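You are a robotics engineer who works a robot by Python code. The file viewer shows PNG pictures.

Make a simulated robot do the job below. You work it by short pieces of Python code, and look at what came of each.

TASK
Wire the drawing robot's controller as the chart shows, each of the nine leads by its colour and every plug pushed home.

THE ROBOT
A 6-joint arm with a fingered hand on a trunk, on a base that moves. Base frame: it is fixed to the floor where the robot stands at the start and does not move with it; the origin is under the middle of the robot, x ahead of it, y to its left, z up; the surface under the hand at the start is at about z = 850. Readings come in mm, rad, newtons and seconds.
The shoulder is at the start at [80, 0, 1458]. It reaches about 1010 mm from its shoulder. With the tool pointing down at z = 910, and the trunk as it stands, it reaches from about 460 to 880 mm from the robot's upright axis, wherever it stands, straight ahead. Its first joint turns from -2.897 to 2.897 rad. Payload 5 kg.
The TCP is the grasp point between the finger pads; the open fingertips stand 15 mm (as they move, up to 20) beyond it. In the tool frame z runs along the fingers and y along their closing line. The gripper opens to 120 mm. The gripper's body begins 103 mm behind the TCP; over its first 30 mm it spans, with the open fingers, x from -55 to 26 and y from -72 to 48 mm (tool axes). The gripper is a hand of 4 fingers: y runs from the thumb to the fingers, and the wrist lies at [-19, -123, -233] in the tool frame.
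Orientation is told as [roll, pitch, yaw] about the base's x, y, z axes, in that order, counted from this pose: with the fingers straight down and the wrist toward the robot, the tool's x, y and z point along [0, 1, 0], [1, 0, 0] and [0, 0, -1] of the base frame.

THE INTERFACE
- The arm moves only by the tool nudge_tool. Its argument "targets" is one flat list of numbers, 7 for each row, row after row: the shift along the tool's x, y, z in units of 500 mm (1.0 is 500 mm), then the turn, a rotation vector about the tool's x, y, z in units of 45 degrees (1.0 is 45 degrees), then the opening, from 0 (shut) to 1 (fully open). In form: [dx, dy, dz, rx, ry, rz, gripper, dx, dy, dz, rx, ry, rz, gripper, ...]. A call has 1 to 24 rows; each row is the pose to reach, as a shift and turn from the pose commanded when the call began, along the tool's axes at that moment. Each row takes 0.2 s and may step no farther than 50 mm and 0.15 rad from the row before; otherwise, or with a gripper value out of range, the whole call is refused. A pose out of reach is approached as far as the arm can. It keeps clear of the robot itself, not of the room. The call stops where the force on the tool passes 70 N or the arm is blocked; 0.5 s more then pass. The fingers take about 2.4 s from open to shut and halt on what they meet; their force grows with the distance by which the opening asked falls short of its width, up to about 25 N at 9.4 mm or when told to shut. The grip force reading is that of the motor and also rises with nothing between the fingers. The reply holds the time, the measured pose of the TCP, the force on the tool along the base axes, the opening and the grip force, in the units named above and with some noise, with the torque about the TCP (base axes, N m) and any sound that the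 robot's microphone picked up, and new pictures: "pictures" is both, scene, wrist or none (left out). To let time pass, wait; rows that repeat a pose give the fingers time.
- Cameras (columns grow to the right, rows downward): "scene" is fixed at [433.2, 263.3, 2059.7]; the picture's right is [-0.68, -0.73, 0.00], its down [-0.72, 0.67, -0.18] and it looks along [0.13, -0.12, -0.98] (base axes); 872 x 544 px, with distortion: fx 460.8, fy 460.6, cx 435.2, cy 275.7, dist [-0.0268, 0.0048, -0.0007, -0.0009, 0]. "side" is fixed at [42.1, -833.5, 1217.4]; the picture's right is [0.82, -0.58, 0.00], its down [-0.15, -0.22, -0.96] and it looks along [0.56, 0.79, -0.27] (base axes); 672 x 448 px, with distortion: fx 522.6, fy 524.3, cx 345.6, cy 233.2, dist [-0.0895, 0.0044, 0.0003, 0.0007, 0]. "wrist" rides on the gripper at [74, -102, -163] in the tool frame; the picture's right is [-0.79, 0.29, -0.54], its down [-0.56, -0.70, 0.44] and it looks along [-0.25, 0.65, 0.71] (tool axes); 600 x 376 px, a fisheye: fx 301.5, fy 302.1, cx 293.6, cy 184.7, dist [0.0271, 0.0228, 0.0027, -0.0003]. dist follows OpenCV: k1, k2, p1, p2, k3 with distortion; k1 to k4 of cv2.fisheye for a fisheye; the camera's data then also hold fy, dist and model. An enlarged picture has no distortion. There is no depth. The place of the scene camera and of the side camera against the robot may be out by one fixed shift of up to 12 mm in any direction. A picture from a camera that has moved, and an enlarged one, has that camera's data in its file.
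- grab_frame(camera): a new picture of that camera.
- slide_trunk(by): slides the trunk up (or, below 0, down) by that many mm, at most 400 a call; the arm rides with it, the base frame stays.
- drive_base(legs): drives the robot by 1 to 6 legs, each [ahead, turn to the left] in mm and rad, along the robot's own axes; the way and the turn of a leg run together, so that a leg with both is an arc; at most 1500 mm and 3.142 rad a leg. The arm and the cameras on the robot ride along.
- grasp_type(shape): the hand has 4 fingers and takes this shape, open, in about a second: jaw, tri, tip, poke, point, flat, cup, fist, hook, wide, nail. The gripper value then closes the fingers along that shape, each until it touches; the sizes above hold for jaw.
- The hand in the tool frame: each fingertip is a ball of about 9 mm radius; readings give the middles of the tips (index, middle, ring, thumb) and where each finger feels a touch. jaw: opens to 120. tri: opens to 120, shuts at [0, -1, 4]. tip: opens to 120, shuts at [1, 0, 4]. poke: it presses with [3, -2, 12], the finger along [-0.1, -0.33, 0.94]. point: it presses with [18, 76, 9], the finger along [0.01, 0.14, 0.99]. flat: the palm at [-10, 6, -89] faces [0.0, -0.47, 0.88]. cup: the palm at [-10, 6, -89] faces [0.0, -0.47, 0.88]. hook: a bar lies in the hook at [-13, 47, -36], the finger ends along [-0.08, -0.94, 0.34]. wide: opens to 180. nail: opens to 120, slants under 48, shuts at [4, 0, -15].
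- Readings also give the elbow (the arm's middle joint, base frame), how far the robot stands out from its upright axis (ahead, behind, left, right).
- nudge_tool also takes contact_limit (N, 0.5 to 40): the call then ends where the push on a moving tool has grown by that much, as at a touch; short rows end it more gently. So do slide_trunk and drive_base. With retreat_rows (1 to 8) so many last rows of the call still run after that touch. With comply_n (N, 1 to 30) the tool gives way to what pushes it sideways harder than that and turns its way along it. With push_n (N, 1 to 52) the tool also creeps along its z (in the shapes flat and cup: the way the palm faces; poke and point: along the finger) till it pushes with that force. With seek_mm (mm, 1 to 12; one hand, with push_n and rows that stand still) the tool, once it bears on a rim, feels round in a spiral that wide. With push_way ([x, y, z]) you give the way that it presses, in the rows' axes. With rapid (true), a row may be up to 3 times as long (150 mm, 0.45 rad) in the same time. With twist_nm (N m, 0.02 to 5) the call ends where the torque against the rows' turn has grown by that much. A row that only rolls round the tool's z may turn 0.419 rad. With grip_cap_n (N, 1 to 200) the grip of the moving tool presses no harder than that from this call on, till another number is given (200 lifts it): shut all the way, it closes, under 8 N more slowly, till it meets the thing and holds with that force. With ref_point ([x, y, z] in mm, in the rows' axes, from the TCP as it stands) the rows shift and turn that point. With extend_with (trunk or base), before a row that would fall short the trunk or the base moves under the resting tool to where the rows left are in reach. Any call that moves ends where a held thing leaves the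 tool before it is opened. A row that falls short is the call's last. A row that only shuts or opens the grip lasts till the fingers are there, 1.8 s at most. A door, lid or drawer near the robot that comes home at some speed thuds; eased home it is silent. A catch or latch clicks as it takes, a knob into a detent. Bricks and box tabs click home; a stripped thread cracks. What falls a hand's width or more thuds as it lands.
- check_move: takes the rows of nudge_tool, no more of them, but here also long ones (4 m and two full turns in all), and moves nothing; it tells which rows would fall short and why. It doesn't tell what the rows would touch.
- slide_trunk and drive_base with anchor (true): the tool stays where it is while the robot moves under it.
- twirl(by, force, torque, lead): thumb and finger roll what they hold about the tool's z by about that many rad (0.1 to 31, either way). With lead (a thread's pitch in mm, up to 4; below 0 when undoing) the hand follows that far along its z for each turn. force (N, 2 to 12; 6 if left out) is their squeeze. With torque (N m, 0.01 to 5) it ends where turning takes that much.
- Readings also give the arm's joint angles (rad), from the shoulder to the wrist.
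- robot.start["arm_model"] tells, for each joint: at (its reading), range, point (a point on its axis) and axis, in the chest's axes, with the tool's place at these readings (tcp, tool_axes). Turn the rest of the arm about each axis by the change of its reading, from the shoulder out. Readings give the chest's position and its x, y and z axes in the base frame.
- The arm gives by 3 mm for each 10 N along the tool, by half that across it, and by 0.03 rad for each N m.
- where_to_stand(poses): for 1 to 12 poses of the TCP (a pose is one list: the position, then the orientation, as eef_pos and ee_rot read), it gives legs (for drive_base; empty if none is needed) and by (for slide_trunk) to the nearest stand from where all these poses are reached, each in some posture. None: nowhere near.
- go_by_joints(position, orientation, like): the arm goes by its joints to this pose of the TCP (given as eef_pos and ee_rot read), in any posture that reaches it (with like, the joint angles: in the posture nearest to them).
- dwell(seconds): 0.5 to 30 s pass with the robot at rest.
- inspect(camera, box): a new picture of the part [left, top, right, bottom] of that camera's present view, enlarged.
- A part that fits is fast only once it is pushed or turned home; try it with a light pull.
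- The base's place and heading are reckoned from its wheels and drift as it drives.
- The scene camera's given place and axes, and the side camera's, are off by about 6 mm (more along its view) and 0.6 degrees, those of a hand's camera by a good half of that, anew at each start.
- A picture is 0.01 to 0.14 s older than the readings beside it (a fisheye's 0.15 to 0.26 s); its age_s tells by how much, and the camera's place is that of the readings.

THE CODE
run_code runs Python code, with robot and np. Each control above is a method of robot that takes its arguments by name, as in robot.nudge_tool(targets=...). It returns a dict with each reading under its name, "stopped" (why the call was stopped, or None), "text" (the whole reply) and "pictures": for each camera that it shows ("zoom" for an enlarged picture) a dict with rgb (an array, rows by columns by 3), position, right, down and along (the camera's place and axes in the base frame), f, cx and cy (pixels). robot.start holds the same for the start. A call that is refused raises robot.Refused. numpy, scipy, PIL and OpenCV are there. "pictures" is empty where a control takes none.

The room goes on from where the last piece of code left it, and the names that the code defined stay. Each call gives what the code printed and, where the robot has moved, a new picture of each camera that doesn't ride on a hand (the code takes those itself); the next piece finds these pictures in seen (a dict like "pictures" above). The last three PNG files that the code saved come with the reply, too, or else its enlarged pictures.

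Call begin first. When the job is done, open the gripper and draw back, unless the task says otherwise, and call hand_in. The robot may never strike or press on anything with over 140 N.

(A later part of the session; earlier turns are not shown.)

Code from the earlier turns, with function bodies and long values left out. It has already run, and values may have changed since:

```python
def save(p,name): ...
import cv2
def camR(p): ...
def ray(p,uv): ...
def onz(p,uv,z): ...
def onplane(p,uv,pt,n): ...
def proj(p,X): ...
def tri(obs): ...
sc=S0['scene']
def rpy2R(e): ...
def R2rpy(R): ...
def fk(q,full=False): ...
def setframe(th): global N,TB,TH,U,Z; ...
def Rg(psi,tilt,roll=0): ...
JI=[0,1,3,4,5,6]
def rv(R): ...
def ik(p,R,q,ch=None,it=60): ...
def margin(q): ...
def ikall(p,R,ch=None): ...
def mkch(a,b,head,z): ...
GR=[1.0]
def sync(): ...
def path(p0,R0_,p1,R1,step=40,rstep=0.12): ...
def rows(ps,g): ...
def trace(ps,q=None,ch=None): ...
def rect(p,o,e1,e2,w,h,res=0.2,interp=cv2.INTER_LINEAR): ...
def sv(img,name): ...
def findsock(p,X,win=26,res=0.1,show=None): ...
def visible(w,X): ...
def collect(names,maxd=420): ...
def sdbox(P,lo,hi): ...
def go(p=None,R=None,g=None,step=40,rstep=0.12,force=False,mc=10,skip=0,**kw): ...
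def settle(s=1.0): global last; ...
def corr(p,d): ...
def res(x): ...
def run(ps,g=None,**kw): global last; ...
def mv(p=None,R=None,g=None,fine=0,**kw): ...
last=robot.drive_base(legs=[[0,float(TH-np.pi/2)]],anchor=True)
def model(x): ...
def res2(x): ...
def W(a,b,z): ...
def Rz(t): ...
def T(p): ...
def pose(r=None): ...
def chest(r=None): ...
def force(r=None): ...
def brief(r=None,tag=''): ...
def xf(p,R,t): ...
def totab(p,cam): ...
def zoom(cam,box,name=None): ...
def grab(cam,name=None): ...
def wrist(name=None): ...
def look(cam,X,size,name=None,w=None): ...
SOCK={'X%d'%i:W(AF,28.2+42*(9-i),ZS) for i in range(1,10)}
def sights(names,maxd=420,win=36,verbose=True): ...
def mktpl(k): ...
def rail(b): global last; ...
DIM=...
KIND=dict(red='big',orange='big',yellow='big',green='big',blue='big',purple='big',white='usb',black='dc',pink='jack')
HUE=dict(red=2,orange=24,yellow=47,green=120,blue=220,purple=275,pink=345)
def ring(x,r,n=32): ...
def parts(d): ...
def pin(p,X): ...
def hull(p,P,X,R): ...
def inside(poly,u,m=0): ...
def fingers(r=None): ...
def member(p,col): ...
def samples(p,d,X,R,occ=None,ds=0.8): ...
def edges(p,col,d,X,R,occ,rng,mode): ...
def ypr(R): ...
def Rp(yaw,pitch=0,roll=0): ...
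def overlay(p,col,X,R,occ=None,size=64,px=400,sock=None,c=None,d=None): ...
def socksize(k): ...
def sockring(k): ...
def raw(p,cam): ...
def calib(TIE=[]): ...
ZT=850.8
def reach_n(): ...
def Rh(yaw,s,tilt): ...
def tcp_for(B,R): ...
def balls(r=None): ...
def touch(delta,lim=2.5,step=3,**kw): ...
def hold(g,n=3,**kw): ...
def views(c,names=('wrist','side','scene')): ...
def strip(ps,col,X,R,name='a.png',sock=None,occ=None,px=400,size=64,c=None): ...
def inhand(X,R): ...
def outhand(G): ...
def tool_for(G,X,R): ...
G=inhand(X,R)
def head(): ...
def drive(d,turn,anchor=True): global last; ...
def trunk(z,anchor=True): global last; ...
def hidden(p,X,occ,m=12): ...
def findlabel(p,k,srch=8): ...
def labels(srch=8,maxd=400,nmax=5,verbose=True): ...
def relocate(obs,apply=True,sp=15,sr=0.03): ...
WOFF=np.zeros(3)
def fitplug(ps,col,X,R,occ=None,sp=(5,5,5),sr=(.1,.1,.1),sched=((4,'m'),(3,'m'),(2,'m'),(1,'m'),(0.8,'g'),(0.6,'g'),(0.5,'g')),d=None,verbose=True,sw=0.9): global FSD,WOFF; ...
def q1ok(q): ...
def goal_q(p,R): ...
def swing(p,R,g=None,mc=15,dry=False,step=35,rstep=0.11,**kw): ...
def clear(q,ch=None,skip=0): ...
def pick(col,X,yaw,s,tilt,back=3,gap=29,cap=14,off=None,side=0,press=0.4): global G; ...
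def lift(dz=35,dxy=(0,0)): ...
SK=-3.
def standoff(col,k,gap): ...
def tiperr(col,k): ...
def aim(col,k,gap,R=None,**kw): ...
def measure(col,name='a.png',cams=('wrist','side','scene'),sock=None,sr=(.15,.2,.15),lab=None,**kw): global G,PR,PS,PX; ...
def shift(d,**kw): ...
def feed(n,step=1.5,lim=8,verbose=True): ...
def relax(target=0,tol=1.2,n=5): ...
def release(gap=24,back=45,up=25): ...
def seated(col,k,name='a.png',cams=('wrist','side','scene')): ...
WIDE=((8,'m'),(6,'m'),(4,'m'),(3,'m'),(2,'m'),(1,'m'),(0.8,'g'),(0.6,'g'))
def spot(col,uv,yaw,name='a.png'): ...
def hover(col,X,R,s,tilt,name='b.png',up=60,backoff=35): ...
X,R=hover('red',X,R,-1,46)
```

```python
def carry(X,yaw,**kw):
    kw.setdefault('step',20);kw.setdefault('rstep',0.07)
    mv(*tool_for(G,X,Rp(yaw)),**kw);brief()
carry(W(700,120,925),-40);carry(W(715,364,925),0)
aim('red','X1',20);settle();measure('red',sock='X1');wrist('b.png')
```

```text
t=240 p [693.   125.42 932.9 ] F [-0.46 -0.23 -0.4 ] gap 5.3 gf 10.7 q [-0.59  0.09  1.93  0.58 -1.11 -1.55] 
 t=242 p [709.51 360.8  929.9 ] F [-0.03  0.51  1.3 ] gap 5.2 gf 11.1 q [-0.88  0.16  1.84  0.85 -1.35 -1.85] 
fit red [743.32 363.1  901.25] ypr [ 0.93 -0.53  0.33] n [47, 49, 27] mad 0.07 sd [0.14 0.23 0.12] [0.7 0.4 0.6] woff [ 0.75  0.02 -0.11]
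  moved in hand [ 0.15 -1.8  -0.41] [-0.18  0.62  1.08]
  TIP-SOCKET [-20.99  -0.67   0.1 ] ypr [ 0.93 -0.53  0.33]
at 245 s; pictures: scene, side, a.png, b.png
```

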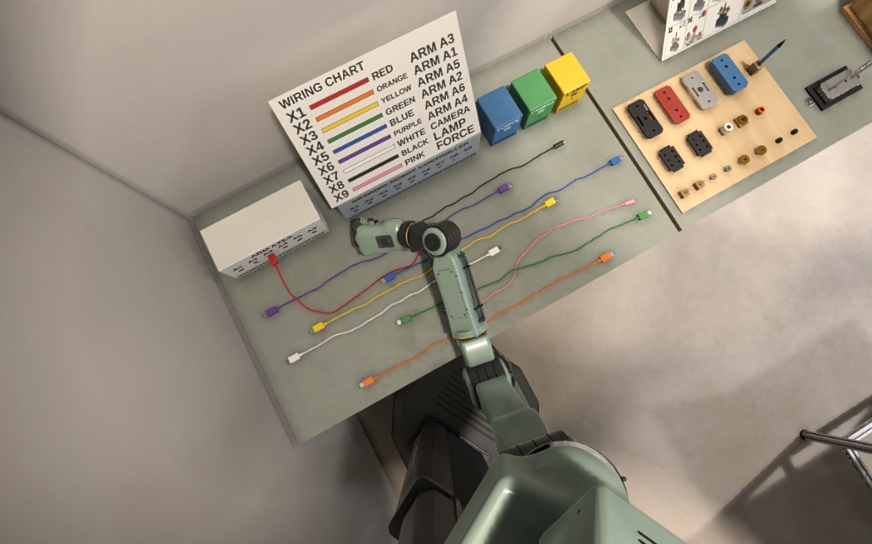

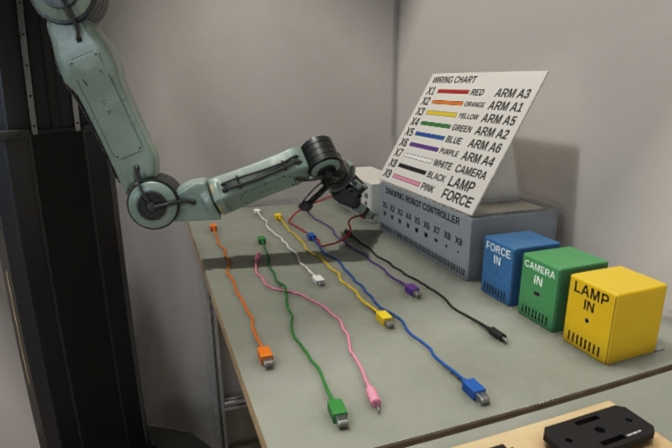

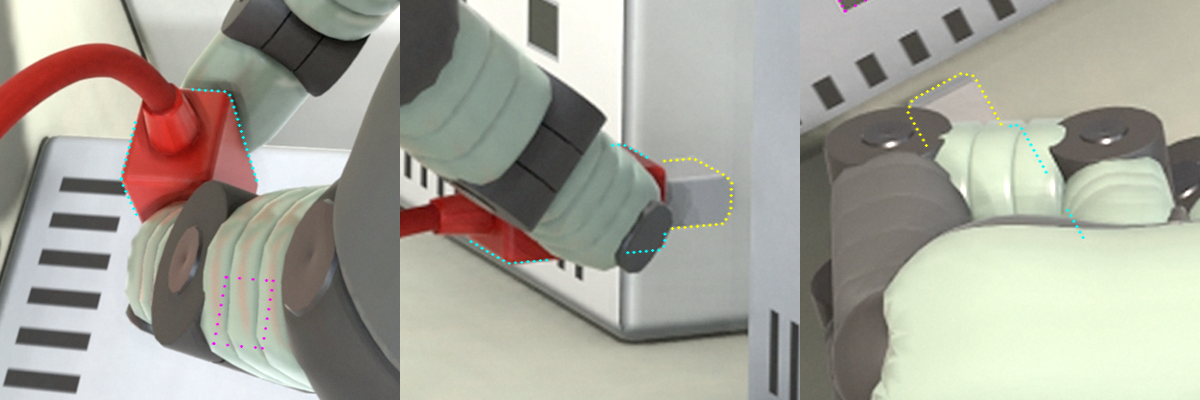

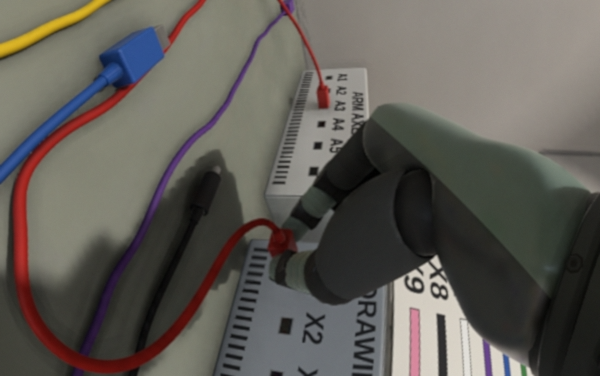

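```python
def tipnow(col,k):
    d=DIM[KIND[col]];X,R=outhand(G);return X+R[:,0]*(d['L']/2+d['nl'])-SOCK[k]
def insert(col,k,fmax=21,miss=4.5,step=1.5):
    d=DIM[KIND[col]];sync();snap=False;log=[]
    for i in range(40):
        e=tipnow(col,k);f=force();lat=np.zeros(3)
        if e[0]<0.3 and np.linalg.norm(f)<1.5: lat[1:]=-0.6*e[1:]
        elif e[0]>3: lat[1:]=np.clip(0.1*f[1:],-.4,.4)*(np.abs(f[1:])>1)
        shift(lat+[step if e[0]>-6 else min(8,-e[0]-4),0,0]);e=tipnow(col,k);f=force()
        log.append('%.1f(%.1f,%.1f)F%.0f,%.0f,%.0f'%(*e,*f))
        if 'heard' in last['text']: snap=True;break
        if last['stopped'] or -f[0]>fmax or np.abs(f[1:]).max()>9 or (e[0]<3 and -f[0]>miss): break
    print(' '.join(log));print('snap' if snap else 'NO SNAP',last.get('touch'))
    if snap:
        shift([step,0,0]);print('  after',tipnow(col,k),force(),last.get('touch'))
    return snap
def relax(target=0,tol=1.3,n=5):
    for i in range(n):
        f=force()-[target,0,0]
        if np.linalg.norm(f)<tol: break
        shift(f*[0.4,0.25,0.3])
    print('   relax',target,pose()[0],force())
def finish(col,k,s,pull=2.5):
    relax();relax(pull,1.0);relax(0,1.5);release()
    mv(SOCK[k]+[-125,-30*(s<0),60],Rh(0,s,45));settle(.5);return seated(col,k,'b.png')
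aim('red','X1',5);settle(.6);measure('red',sock='X1',lab=False)
if insert('red','X1'): finish('red','X1',-1)
```

```text
fit red [761.22 364.19 901.28] ypr [-0.62  0.65  0.43] n [49, 55, 27] mad 0.05 sd [0.14 0.25 0.12] [0.7 0.4 0.8] woff [ 0.39 -0.29 -0.21]
  moved in hand [-0.93  1.33 -0.71] [ 0.3  -0.81 -1.21]
  TIP-SOCKET [-3.08 -0.3   0.69] ypr [-0.62  0.65  0.43]
  >> heard: snap
-2.8(0.3,0.9)F0,-0,-0 -1.8(0.1,-0.0)F0,0,-0 1.1(0.5,-1.7)F0,-1,-0 1.2(-0.4,-1.9)F-1,-0,-0 1.7(-0.5,-2.0)F-1,1,-0 3.4(-0.3,-0.6)F-3,1,-0 5.3(-0.1,-1.3)F-4,0,0 7.5(1.1,-1.8)F-2,0,0 8.0(1.0,-1.4)F-4,2,-0 7.5(-0.1,-1.2)F-6,2,0 8.0(0.1,-1.6)F-8,1,1 7.7(1.3,-0.5)F-9,0,1 11.0(0.6,-0.5)F-11,0,1 12.4(0.7,-1.3)F-11,-1,1 14.2(0.5,-0.5)F-10,0,1
snap [[0.1, 8.8, 5.7], None, None, [0.5, -7.7, 3.7]]
  after [14.5   0.48 -0.58] [-12.46  -0.7    0.28] [[1.1, 9.0, 6.0], None, None, [0.3, -7.8, 4.4]]
   relax 0 [771.83 364.48 907.7 ] [ 1.16 -0.53 -0.03]
   relax 2.5 [771.64 364.43 907.4 ] [ 2.19 -0.21  0.12]
   relax 0 [773.33 363.54 907.8 ] [-0.21  0.86 -0.14]
 t=266 p [772.38 363.6  907.2 ] F [ 0.08 -0.24 -0.16] gap 22.2 gf 0.0 q [-0.91  0.28  1.6   0.86 -1.23 -1.93] 
fit red [777.39 363.81 900.88] ypr [ 0.93 -0.08  0.31] n [53, 84, 98] mad 0.05 sd [0.13 0.07 0.07] [0.5 0.3 0.2] woff [ 0.66 -0.75 -0.65]
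  SEAT red X1 [ 0.09 -0.39 -0.02]
at 269 s; pictures: scene, side, a.png, b.png
```

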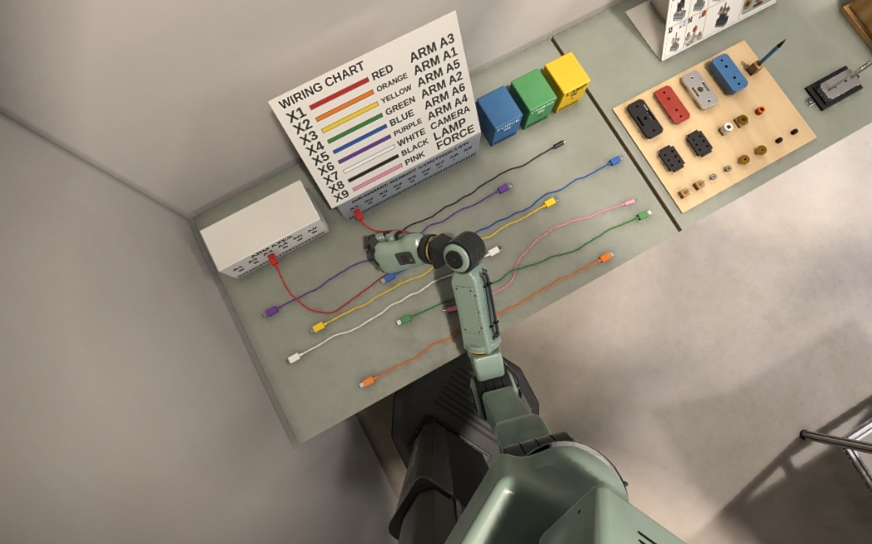

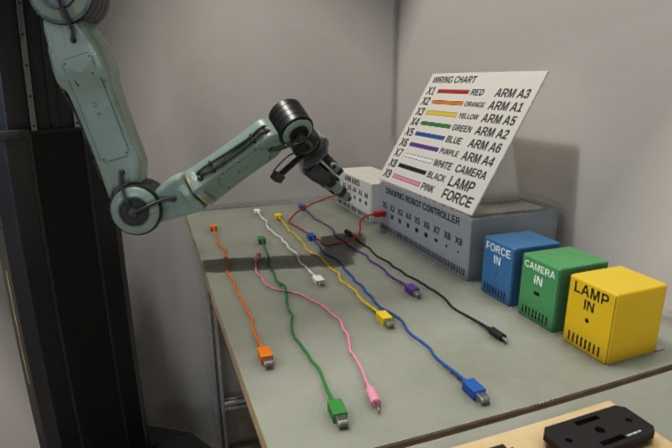

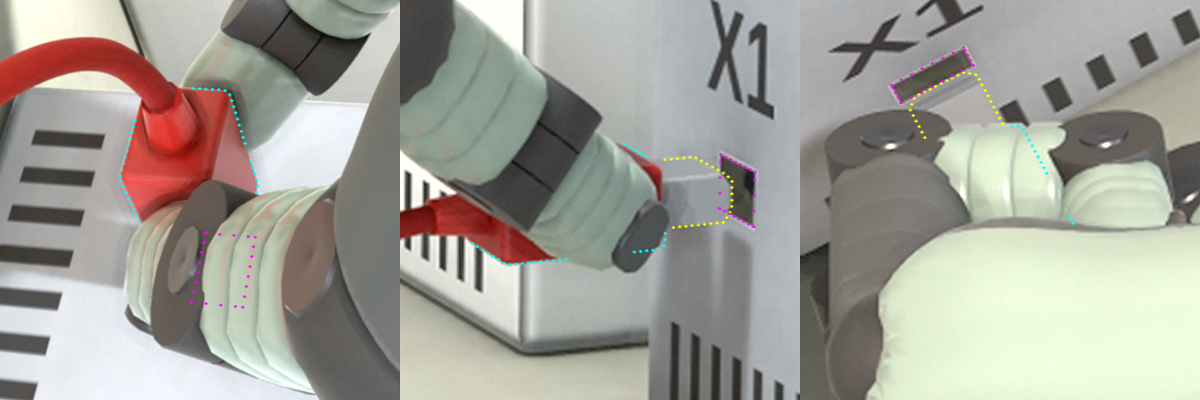

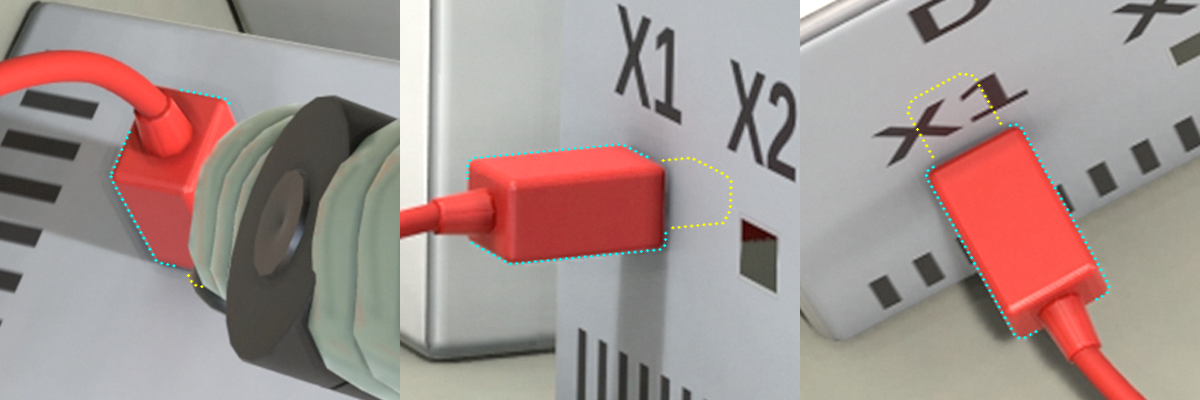

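```python
RL=Rg(65,25,-20)
def refind(b,srch=14,z=965):
    swing(W(620,b,z),RL,29/120);settle(.8);o=labels(srch,verbose=False)
    if len(o)<3: wrist('a.png');raise RuntimeError('few labels')
    relocate(o);relocate(labels(4,verbose=False));print('base',chest()[0],'head %.1f'%head())
swing(W(600,300,1020),RL,29/120);drive(0,-90.5-head());rail(0)
refind(0)
```

```text
swing 20 ((99.2, 'table', 20), 1, 0) to q [-0.93 -0.15  2.45  0.09 -1.22  0.39]
base [  90.32  380.61 1380.7 ] head -91.9 tcp [ 599.    288.16 1017.5 ] 
rail [  82.68    2.45 1382.8 ] head -91.2 
swing 3 ((90.9, 'table', 0), 1, 0) to q [-1.75 -0.06  2.16 -0.2  -1.04  0.67]
reloc [0.07 8.96 0.92] deg 0.22 rms 0.02
reloc [ 0.01 -0.    0.92] deg 0.00 rms 0.01
base [  82.99    8.14 1381.8 ] head -91.0
at 283 s; pictures: scene, side, 586_zoom.png, 587_zoom.png, 588_zoom.png
```

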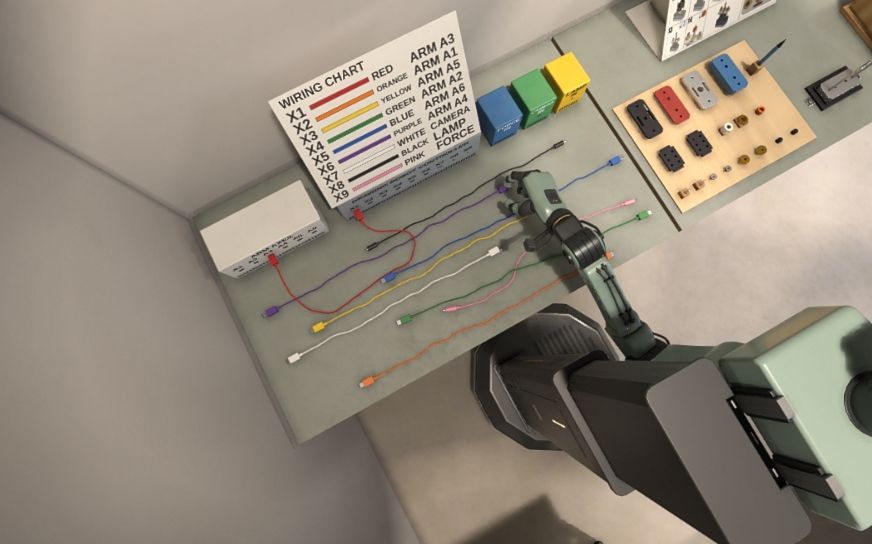

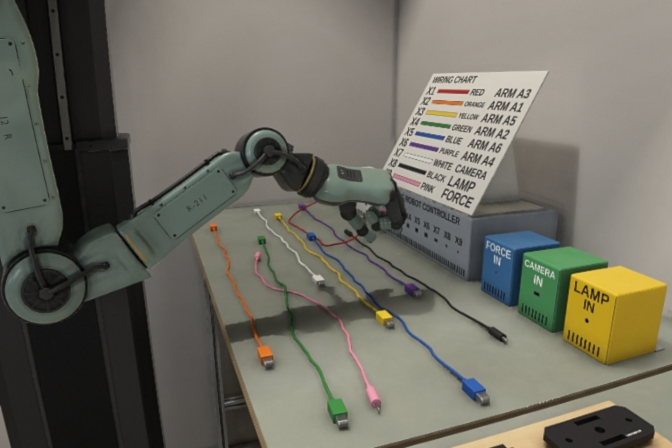

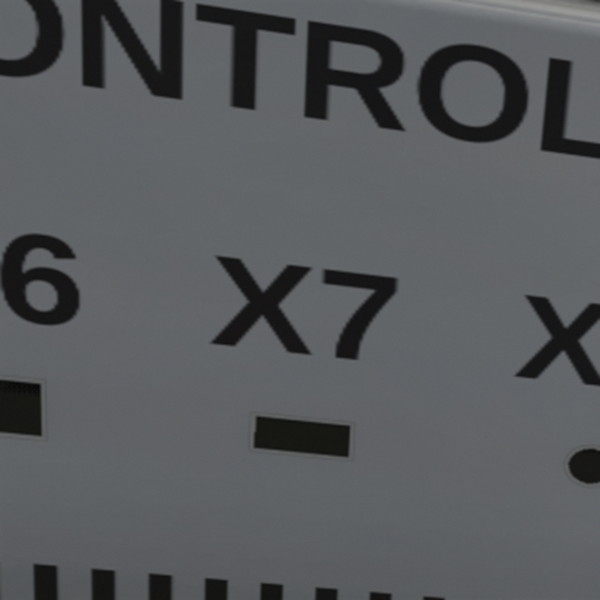

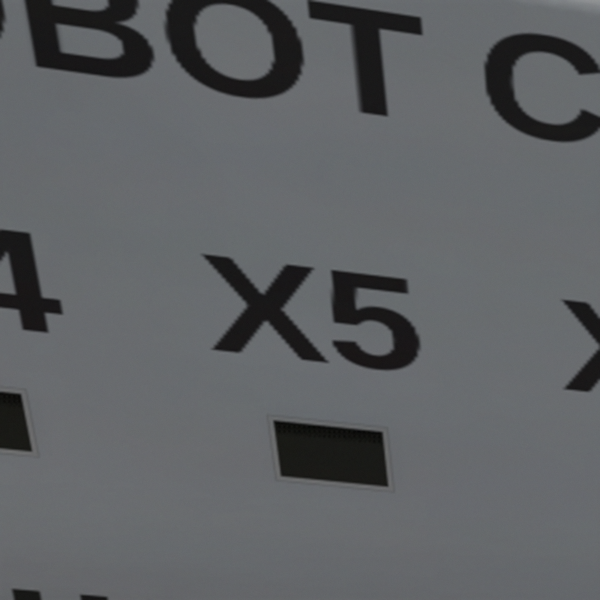

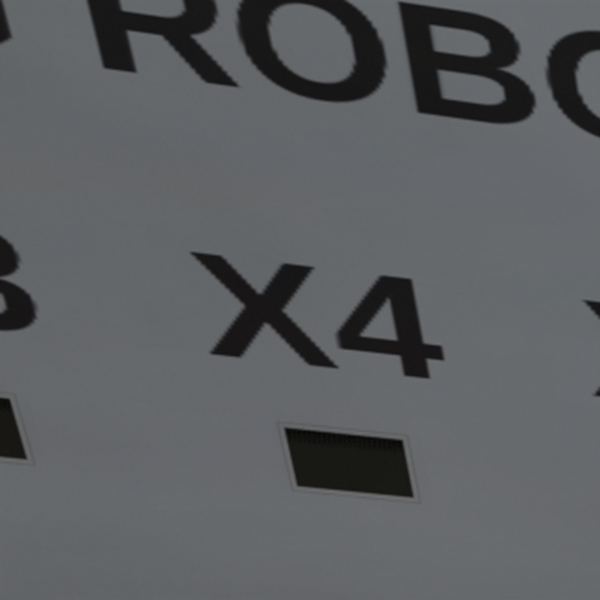

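```python
def Rh(yaw,s,tilt,roll=0): return cv2.Rodrigues(Rp(yaw)[:,0]*np.radians(roll))[0]@(Rg(yaw,tilt) if s>0 else Rg(yaw+180,-tilt))
X,R=spot('black',(558,145),-85)
X,R=hover('black',X,R,-1,46)
```

```text
fit black [ 705.66 -220.21  857.3 ] ypr [-89.43  -0.06  -0.  ] n [104] mad 0.06 sd [0.06 0.17 0.05] [0.1 0.5 0.4] woff [0. 0. 0.]
swing 12 ((23.7, 'box', 10), 1, 0) to q [-1.68  0.36  1.57 -0.75 -1.28 -0.17]
 t=287 p [ 702.92 -182.93  919.5 ] F [-0.07 -0.19  0.23] gap 26.8 gf 0.0 q [-1.68  0.35  1.59 -0.75 -1.28 -0.17] 
fit black [ 705.54 -220.2   857.25] ypr [-88.77  -0.12  -0.  ] n [68, 72, 56] mad 0.05 sd [0.12 0.14 0.12] [0.1 0.4 0.4] woff [-1.44  0.62  0.11]
at 287 s; pictures: scene, side, a.png, b.png
```

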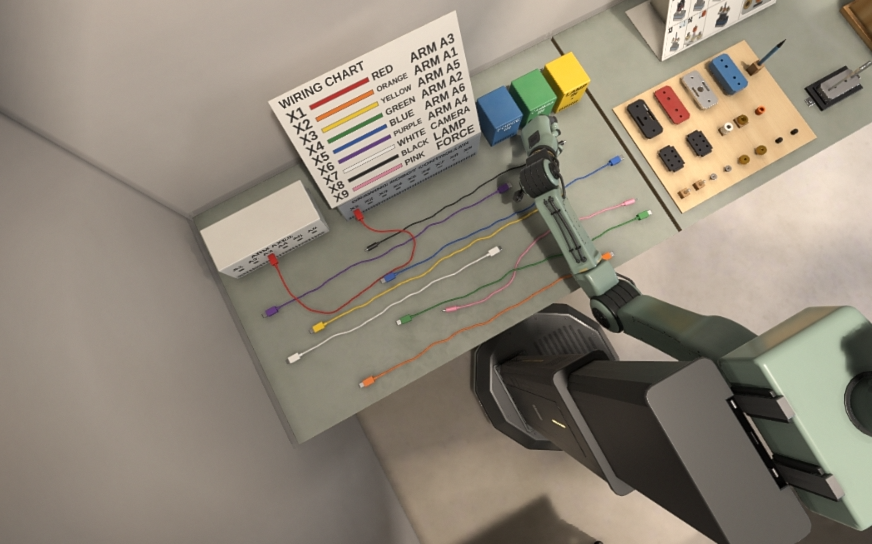

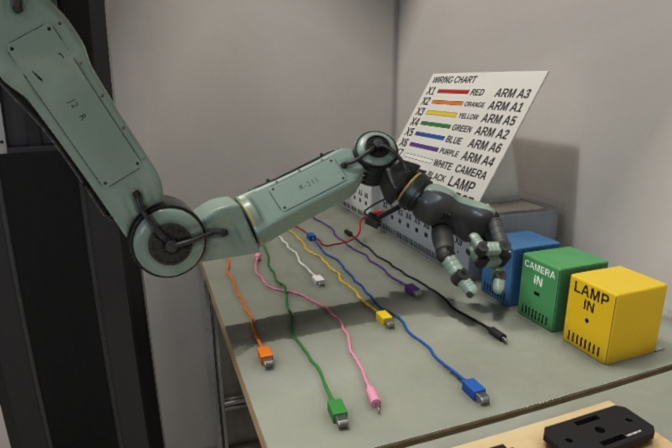

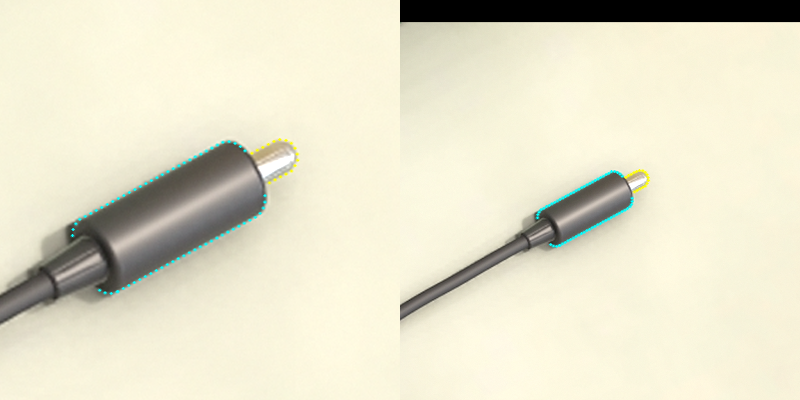

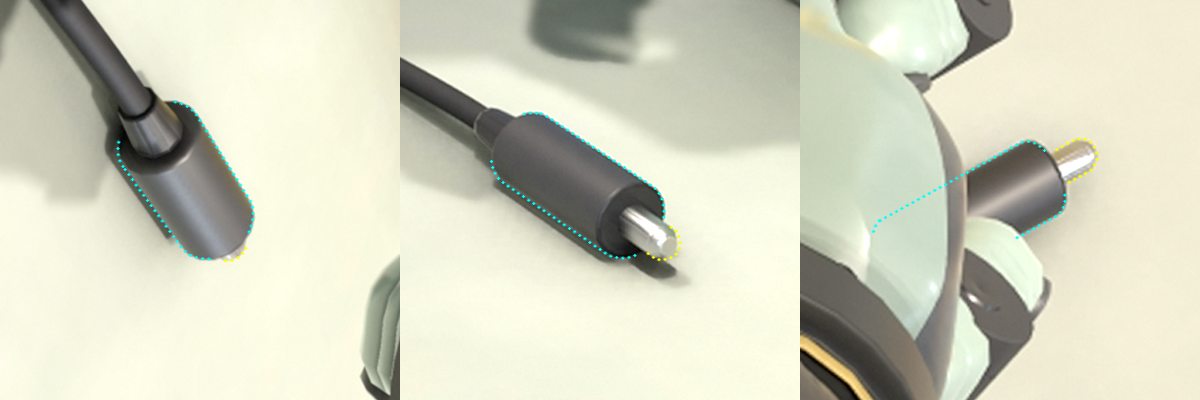

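```python
def pick(col,X,yaw,s,tilt,back=4,gap=27,cap=25,off=None,side=0,press=0.4,roll=None):
    global G
    roll=(2.5 if s<0 else 0) if roll is None else roll
    off=WOFF if off is None else off;Rt=Rh(yaw+SK,s,tilt,roll);h=Rp(yaw)[:,0]
    B=np.array(X)+off-h*back+Rp(yaw)[:,1]*side;B[2]=ZT+12.5+off[2]
    mv(tcp_for(B+[0,0,30],Rt),Rt,gap/120,mc=0,step=25)
    mv(tcp_for(B+[0,0,8],Rt),Rt,fine=2,mc=-3,step=12);print('balls',*balls(),'want',B)
    touch([0,0,-13],2.5,step=2);print('down',*balls(),force(),last.get('touch'))
    if press: shift([0,0,-press]);print('pressed',*balls(),force(),last.get('touch'))
    hold(0.0,1,grip_cap_n=cap);hold(0.0,4);brief();print(*balls(),last.get('touch'))
    G=inhand(np.array(X)+off*[1,1,0],Rp(yaw))
pick('black',X,ypr(R)[0],-1,46,gap=22,cap=10,press=1.5);measure('black')
```

```text
balls [ 725.46 -216.34  873.13] [ 684.19 -214.95  872.05] want [ 704.02 -215.58  863.41]
  >> stopped in row 7: the force on the tool changed by as much as was asked; the commanded pose now lies on the row's line, as far along as the tool got
down [ 724.98 -215.33  862.03] [ 683.68 -214.72  861.03] [-0.25 -0.59  1.5 ] [None, None, None, [4.4, -26.6, 15.4]]
pressed [ 725.   -215.43  862.27] [ 682.18 -215.62  861.21] [-1.27  1.1   3.91] [None, None, None, [2.8, -25.7, 16.3]]
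 t=295 p [ 706.8  -212.77  864.4 ] F [ 1.17 -0.55  4.54] gap 2.2 gf 10.0 q [-1.62  0.3   1.48 -0.77 -1.08 -0.07] 
[ 718.97 -216.73  858.91] [ 694.06 -216.28  860.76] [[3.6, 8.2, 9.0], None, None, [2.2, -5.5, 6.5]]
fit black [ 709.64 -220.61  854.77] ypr [-99.32   4.41   0.41] n [30, 48, 33] mad 0.14 sd [0.27 0.18 0.22] [0.1 0.7 1. ] woff [ 0.25  0.66 -0.98]
  moved in hand [ 1.15  5.51 -2.48] [  0.    -4.44 -10.52]
at 295 s; pictures: scene, side, a.png
```

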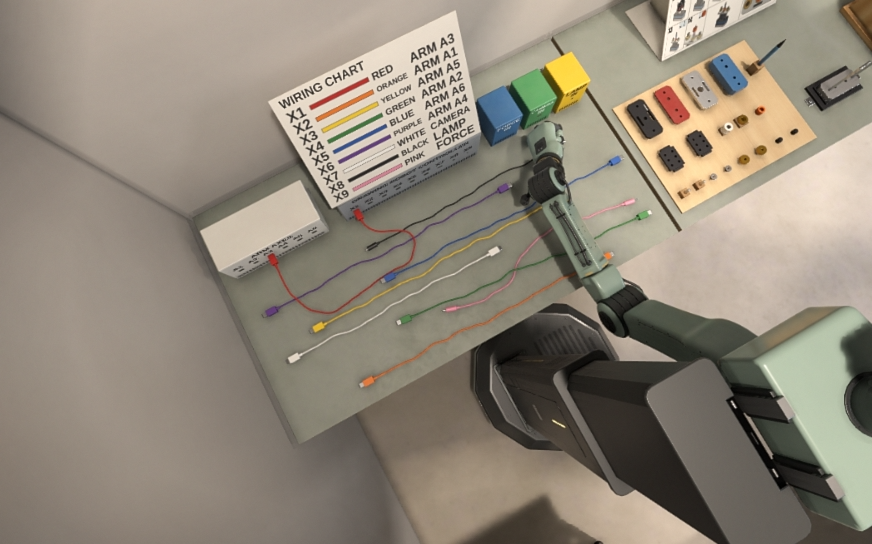

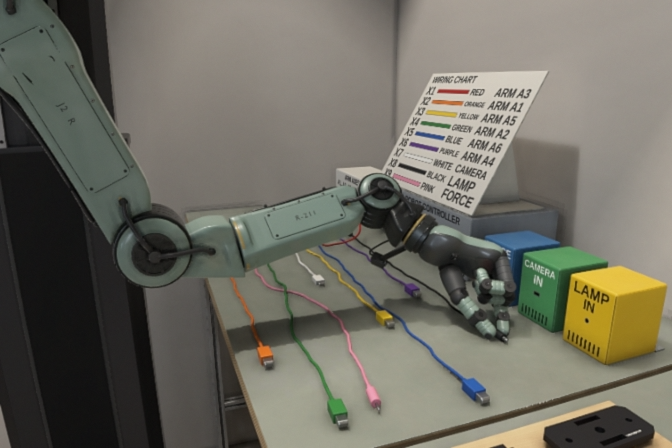

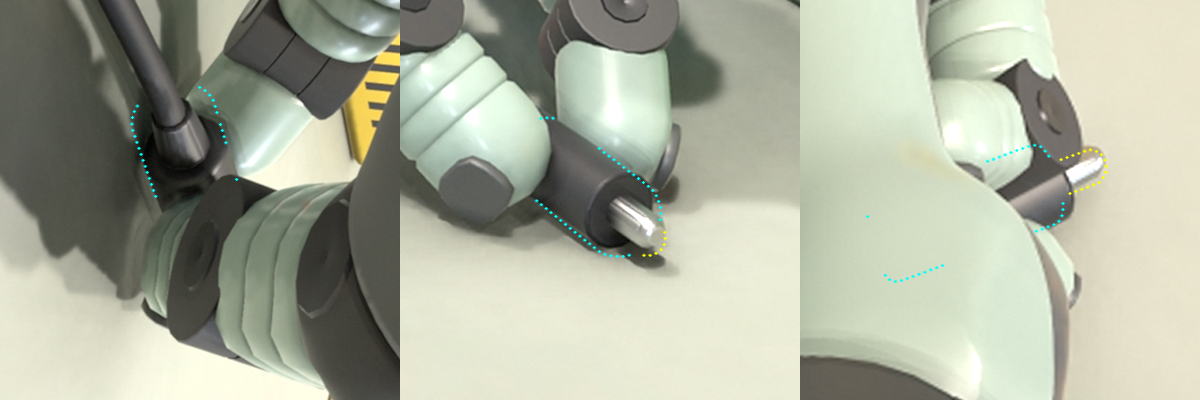

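```python
G=inhand(W(708.5,-220.5,856),Rp(-95))
lift(35)
GS=((2.5,'g'),(2,'g'),(1.5,'g'),(1,'g'),(.8,'g'),(.6,'g'))
G0=G;measure('black',sched=GS);print(last['fingertips'],last.get('touch'))
```

```text
t=298 p [ 707.22 -213.9   900.2 ] F [ 0.06 -0.21 -0.46] gap 1.3 gf 4.3 q [-1.62  0.31  1.56 -0.74 -1.14 -0.15] 
fit black [ 707.69 -221.33  892.35] ypr [-88.53  -0.62   0.38] n [35, 72, 44] mad 0.17 sd [0.29 0.16 0.21] [0.1 0.9 1.1] woff [-0.9   0.26 -0.87]
  moved in hand [-0.19 -1.31  0.54] [-0.    0.7   6.36]
[[1.9, 12.0, 6.8], [-11.8, -3.2, -67.5], [-32.4, -6.1, -75.7], [-1.0, -13.8, 3.6]] [[2.5, 5.8, 7.5], None, None, [2.0, -5.7, 5.8]]
at 298 s; pictures: scene, side, a.png
```

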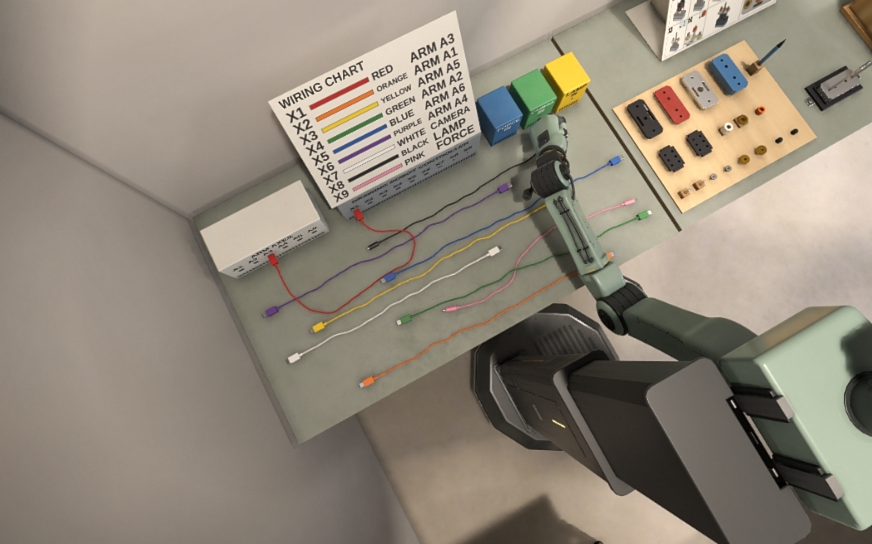

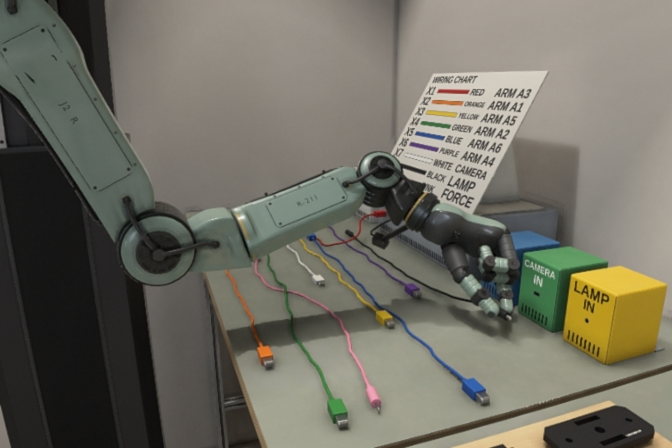

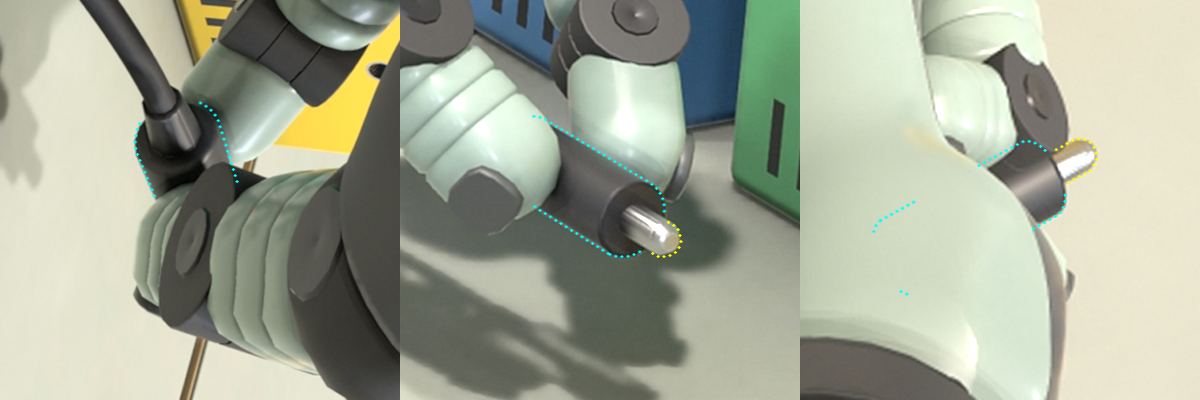

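```python
hold(0.0,5,grip_cap_n=18);brief();measure('black',sched=GS,name=None)
carry(W(700,-330,935),-88,step=12);carry(W(695,-490,965),-88,step=12);settle(.5)
measure('black',sched=GS)
```

```text
t=299 p [ 707.12 -213.93  900.2 ] F [-0.02 -0.01  0.09] gap 2.5 gf 7.7 q [-1.62  0.31  1.56 -0.74 -1.14 -0.15] 
fit black [ 707.39 -220.76  892.01] ypr [-88.59  -0.12   0.38] n [31, 70, 43] mad 0.12 sd [0.29 0.16 0.22] [0.1 0.8 1. ] woff [-0.96 -0.78 -0.87]
  moved in hand [-0.6  -0.19 -0.35] [ 0.   -0.5  -0.05]
 t=302 p [ 699.61 -322.34  943.7 ] F [ 0.12 -0.8  -0.1 ] gap 2.5 gf 8.1 q [-1.4   0.34  1.66 -0.54 -1.11 -0.42] 
 t=305 p [ 694.86 -486.95  975.4 ] F [-0.19  0.67  0.3 ] gap 2.5 gf 8.0 q [-1.1   0.48  1.51 -0.28 -1.01 -0.71] 
fit black [ 693.81 -488.76  968.52] ypr [-93.42   0.35  -0.02] n [39, 30, 14] mad 0.13 sd [0.3  0.35 0.24] [0.1 1.  1.2] woff [-0.55 -0.11 -0.7 ]
  moved in hand [-4.77 -1.26  0.99] [-0.   -0.09 -5.21]
at 306 s; pictures: scene, side, a.png
```

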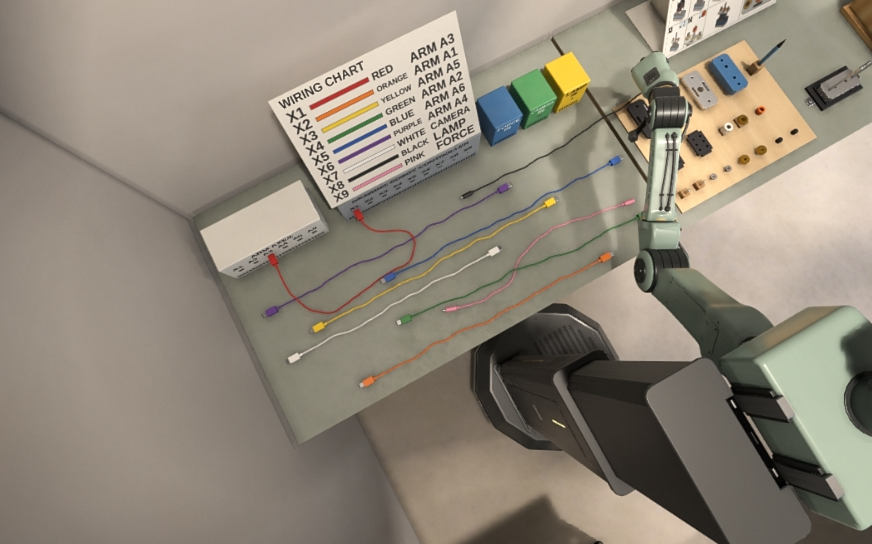

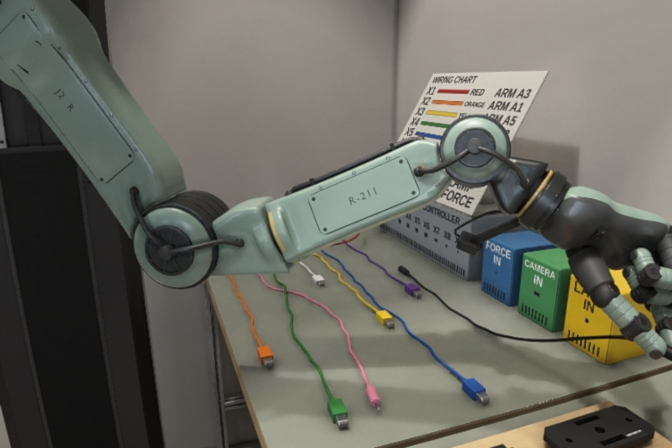

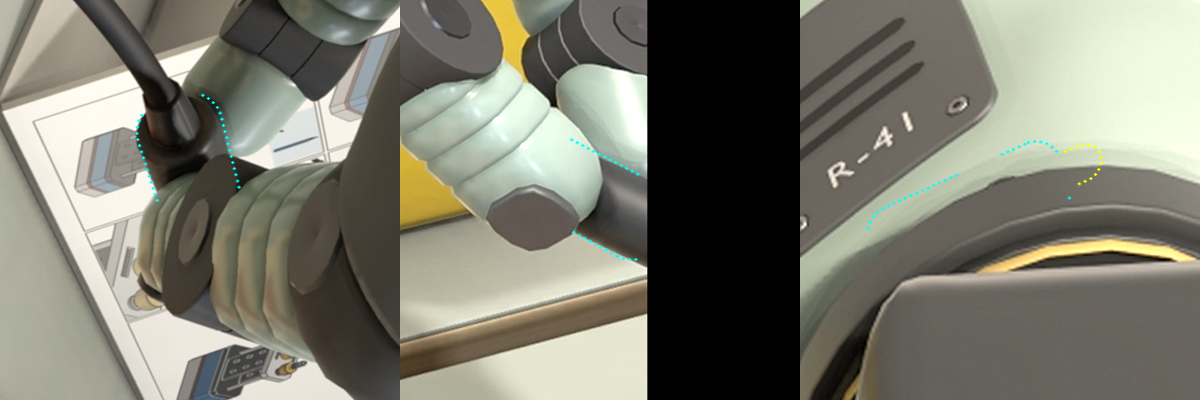

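```python
R1=PR@cv2.Rodrigues(-np.radians([0,-0.09,-5.21]))[0];G=inhand(PX-R1@np.array([-4.77,-1.26,0.99]),R1)
def fingers(r=None):
    r=r or last;p,R=pose(r);ft=np.array(r['fingertips']);S=[]
    for tip,kn,rk in((ft[0]+[0,1,0],ft[0]+[2,14,-26],12),(ft[3]-[0,1,0],ft[3]+[0,-14,-27],14)):
        for s in (0,.33,.66,1): S.append(np.r_[R@(tip+(kn-tip)*s)+p,10.2+(rk-10.2)*s*s])
    for v in ([0,-42,-50,15],[0,-45,-70,18],[0,-45,-90,20],[8,42,-45,13],[-14,40,-45,13],[-37,38,-48,13],[-35,5,-52,13],[-36,22,-50,12],[-34,0,-70,11],[-13,5,-45,13],[-13,22,-43,12],[-38,36,-68,13],[-38,34,-88,14],[-14,40,-68,13],[8,42,-68,13],
              [-30,18,-108,30],[0,18,-108,30],[-25,-15,-130,36],[0,-20,-130,30],[-17,-55,-155,44],[-19,-90,-190,50],[-19,-123,-233,56],[74,-102,-163,20]): S.append(np.r_[R@np.array(v[:3])+p,v[3]])
    return np.array(S)
def mkcarry(X,yaw):
    Rr=Rp(yaw)
    if DIM[KIND[COL]].get('round'): Rr=Rp(yaw,0,ypr(outhand(G)[1])[2])
    return tool_for(G,X,Rr)
def carry(X,yaw,**kw):
    kw.setdefault('step',15);kw.setdefault('rstep',0.07)
    mv(*mkcarry(X,yaw),**kw);brief()
COL='black'
carry(W(710,-360,940),-70);carry(W(735,-300,901),-50);settle(.6);measure('black',sched=GS)
aim('black','LAMP',14);settle(.6);Gk=G;measure('black','b.png',sock='LAMP',lab=False,sched=GS[2:]);wrist('c.png')
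```

```text
t=309 p [ 704.78 -351.94  946.7 ] F [-0.66 -0.6  -0.4 ] gap 2.5 gf 7.6 q [-1.23  0.31  1.71 -0.09 -1.   -0.92] 
 t=310 p [ 732.57 -295.19  908.9 ] F [ 0.18  0.47 -0.6 ] gap 2.5 gf 8.3 q [-1.22  0.28  1.62  0.28 -0.92 -1.34] 
fit black [ 737.94 -299.99  899.14] ypr [-48.29   0.62  -0.29] n [0, 66, 0] mad 0.04 sd [3.01 2.85 1.86] [0.1 1.8 3.9] woff [0. 0. 0.]
  moved in hand [ 0.22  1.27 -1.7 ] [ 0.   -0.38  1.87]
fit black [ 754.35 -304.28  900.56] ypr [ 0.39  1.06 -0.23] n [0, 14, 0] mad 0.06 sd [3.24 3.23 2.28] [0.1 6.5 7.6] woff [0. 0. 0.]
  moved in hand [-0.35  0.22 -0.69] [ 0.   -1.18  0.34]
  TIP-SOCKET [-13.46  -0.29   0.1 ] ypr [ 0.39  1.06 -0.23]
at 316 s; pictures: scene, side, a.png, b.png, c.png
```

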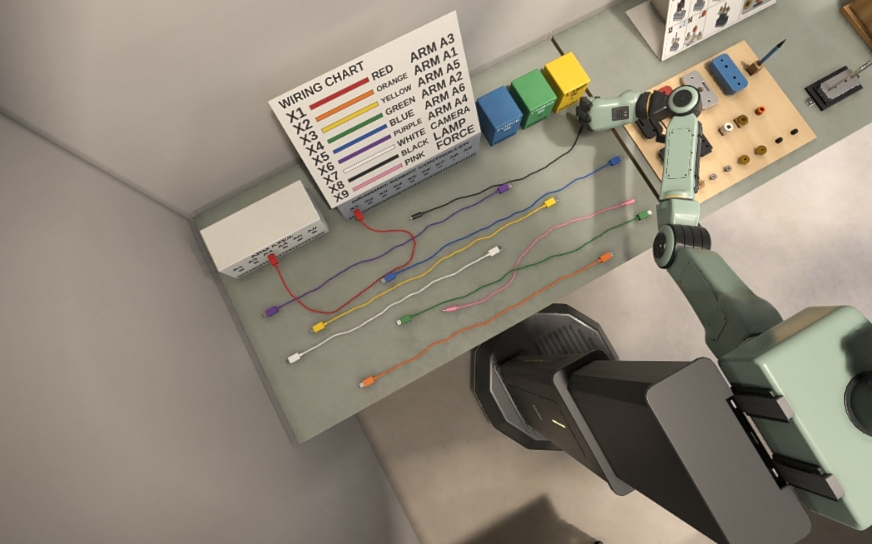

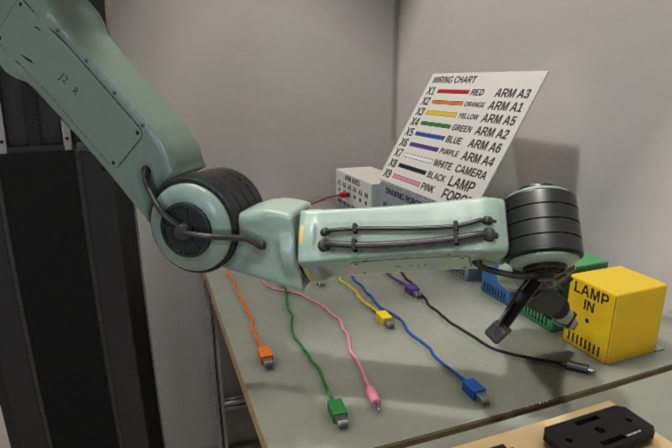

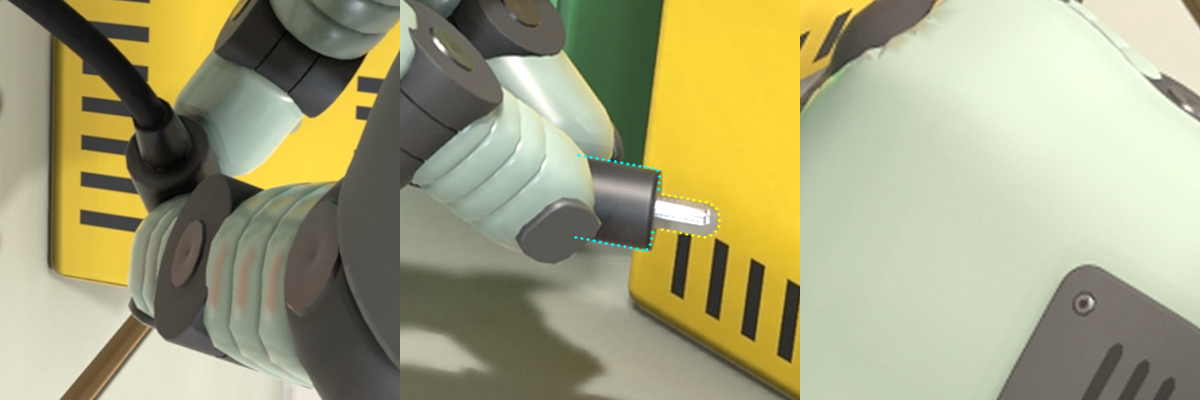

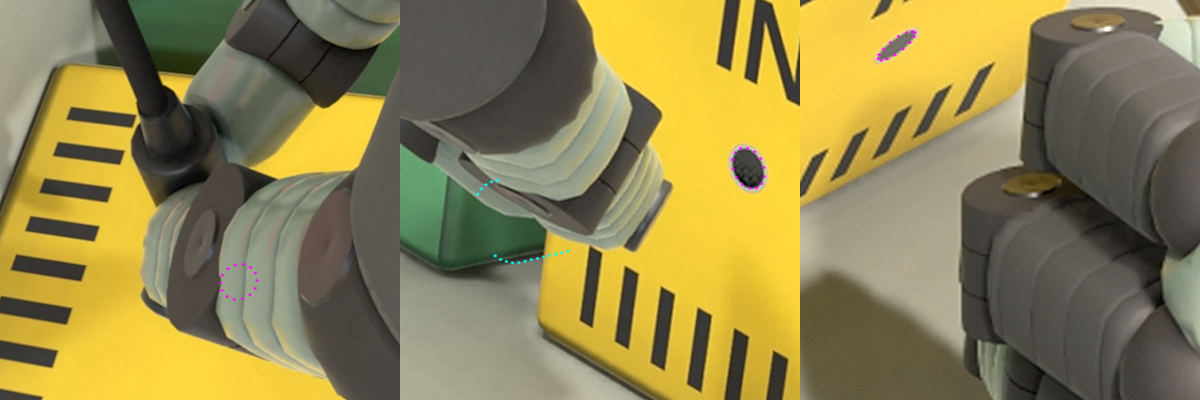

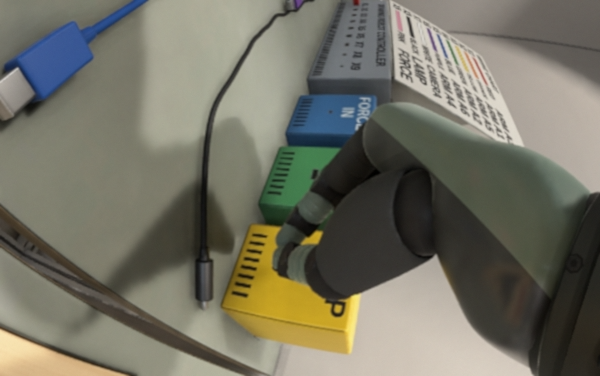

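```python
p,Rt=pose();mv(p+[-60,20,50],Rt,29/120,mc=0)
Rt=Rh(-70,-1,46);swing(W(640,-200,960),Rt)
last=robot.grasp_type(shape='nail');GR[0]=1
for g in (40,28,22,13,8):
    hold(g/120,1);settle(.5);print(g,last['finger_gap'],last['fingertips'][0],last['fingertips'][3])
    if g==13: look('side',pose()[0]+[0,0,15],110,'b.png')
sv(np.asarray(look('scene',W(720,-300,857),260)['rgb']),'a.png')
```

```text
swing 13 ((85.9, 'box', 7), 1, 0) to q [-1.53  0.12  2.04 -0.31 -1.22 -0.73]
40 39.5 [3.0, 29.4, -15.3] [2.1, -30.4, -16.1]
28 28.6 [4.4, 23.2, -15.3] [2.5, -23.3, -16.8]
22 22.1 [3.4, 20.9, -14.2] [3.4, -20.6, -15.6]
13 12.7 [5.0, 14.9, -14.2] [2.9, -16.4, -16.0]
8 7.7 [4.4, 13.2, -14.3] [2.6, -13.0, -16.9]
at 331 s; pictures: scene, side, b.png, a.png
```

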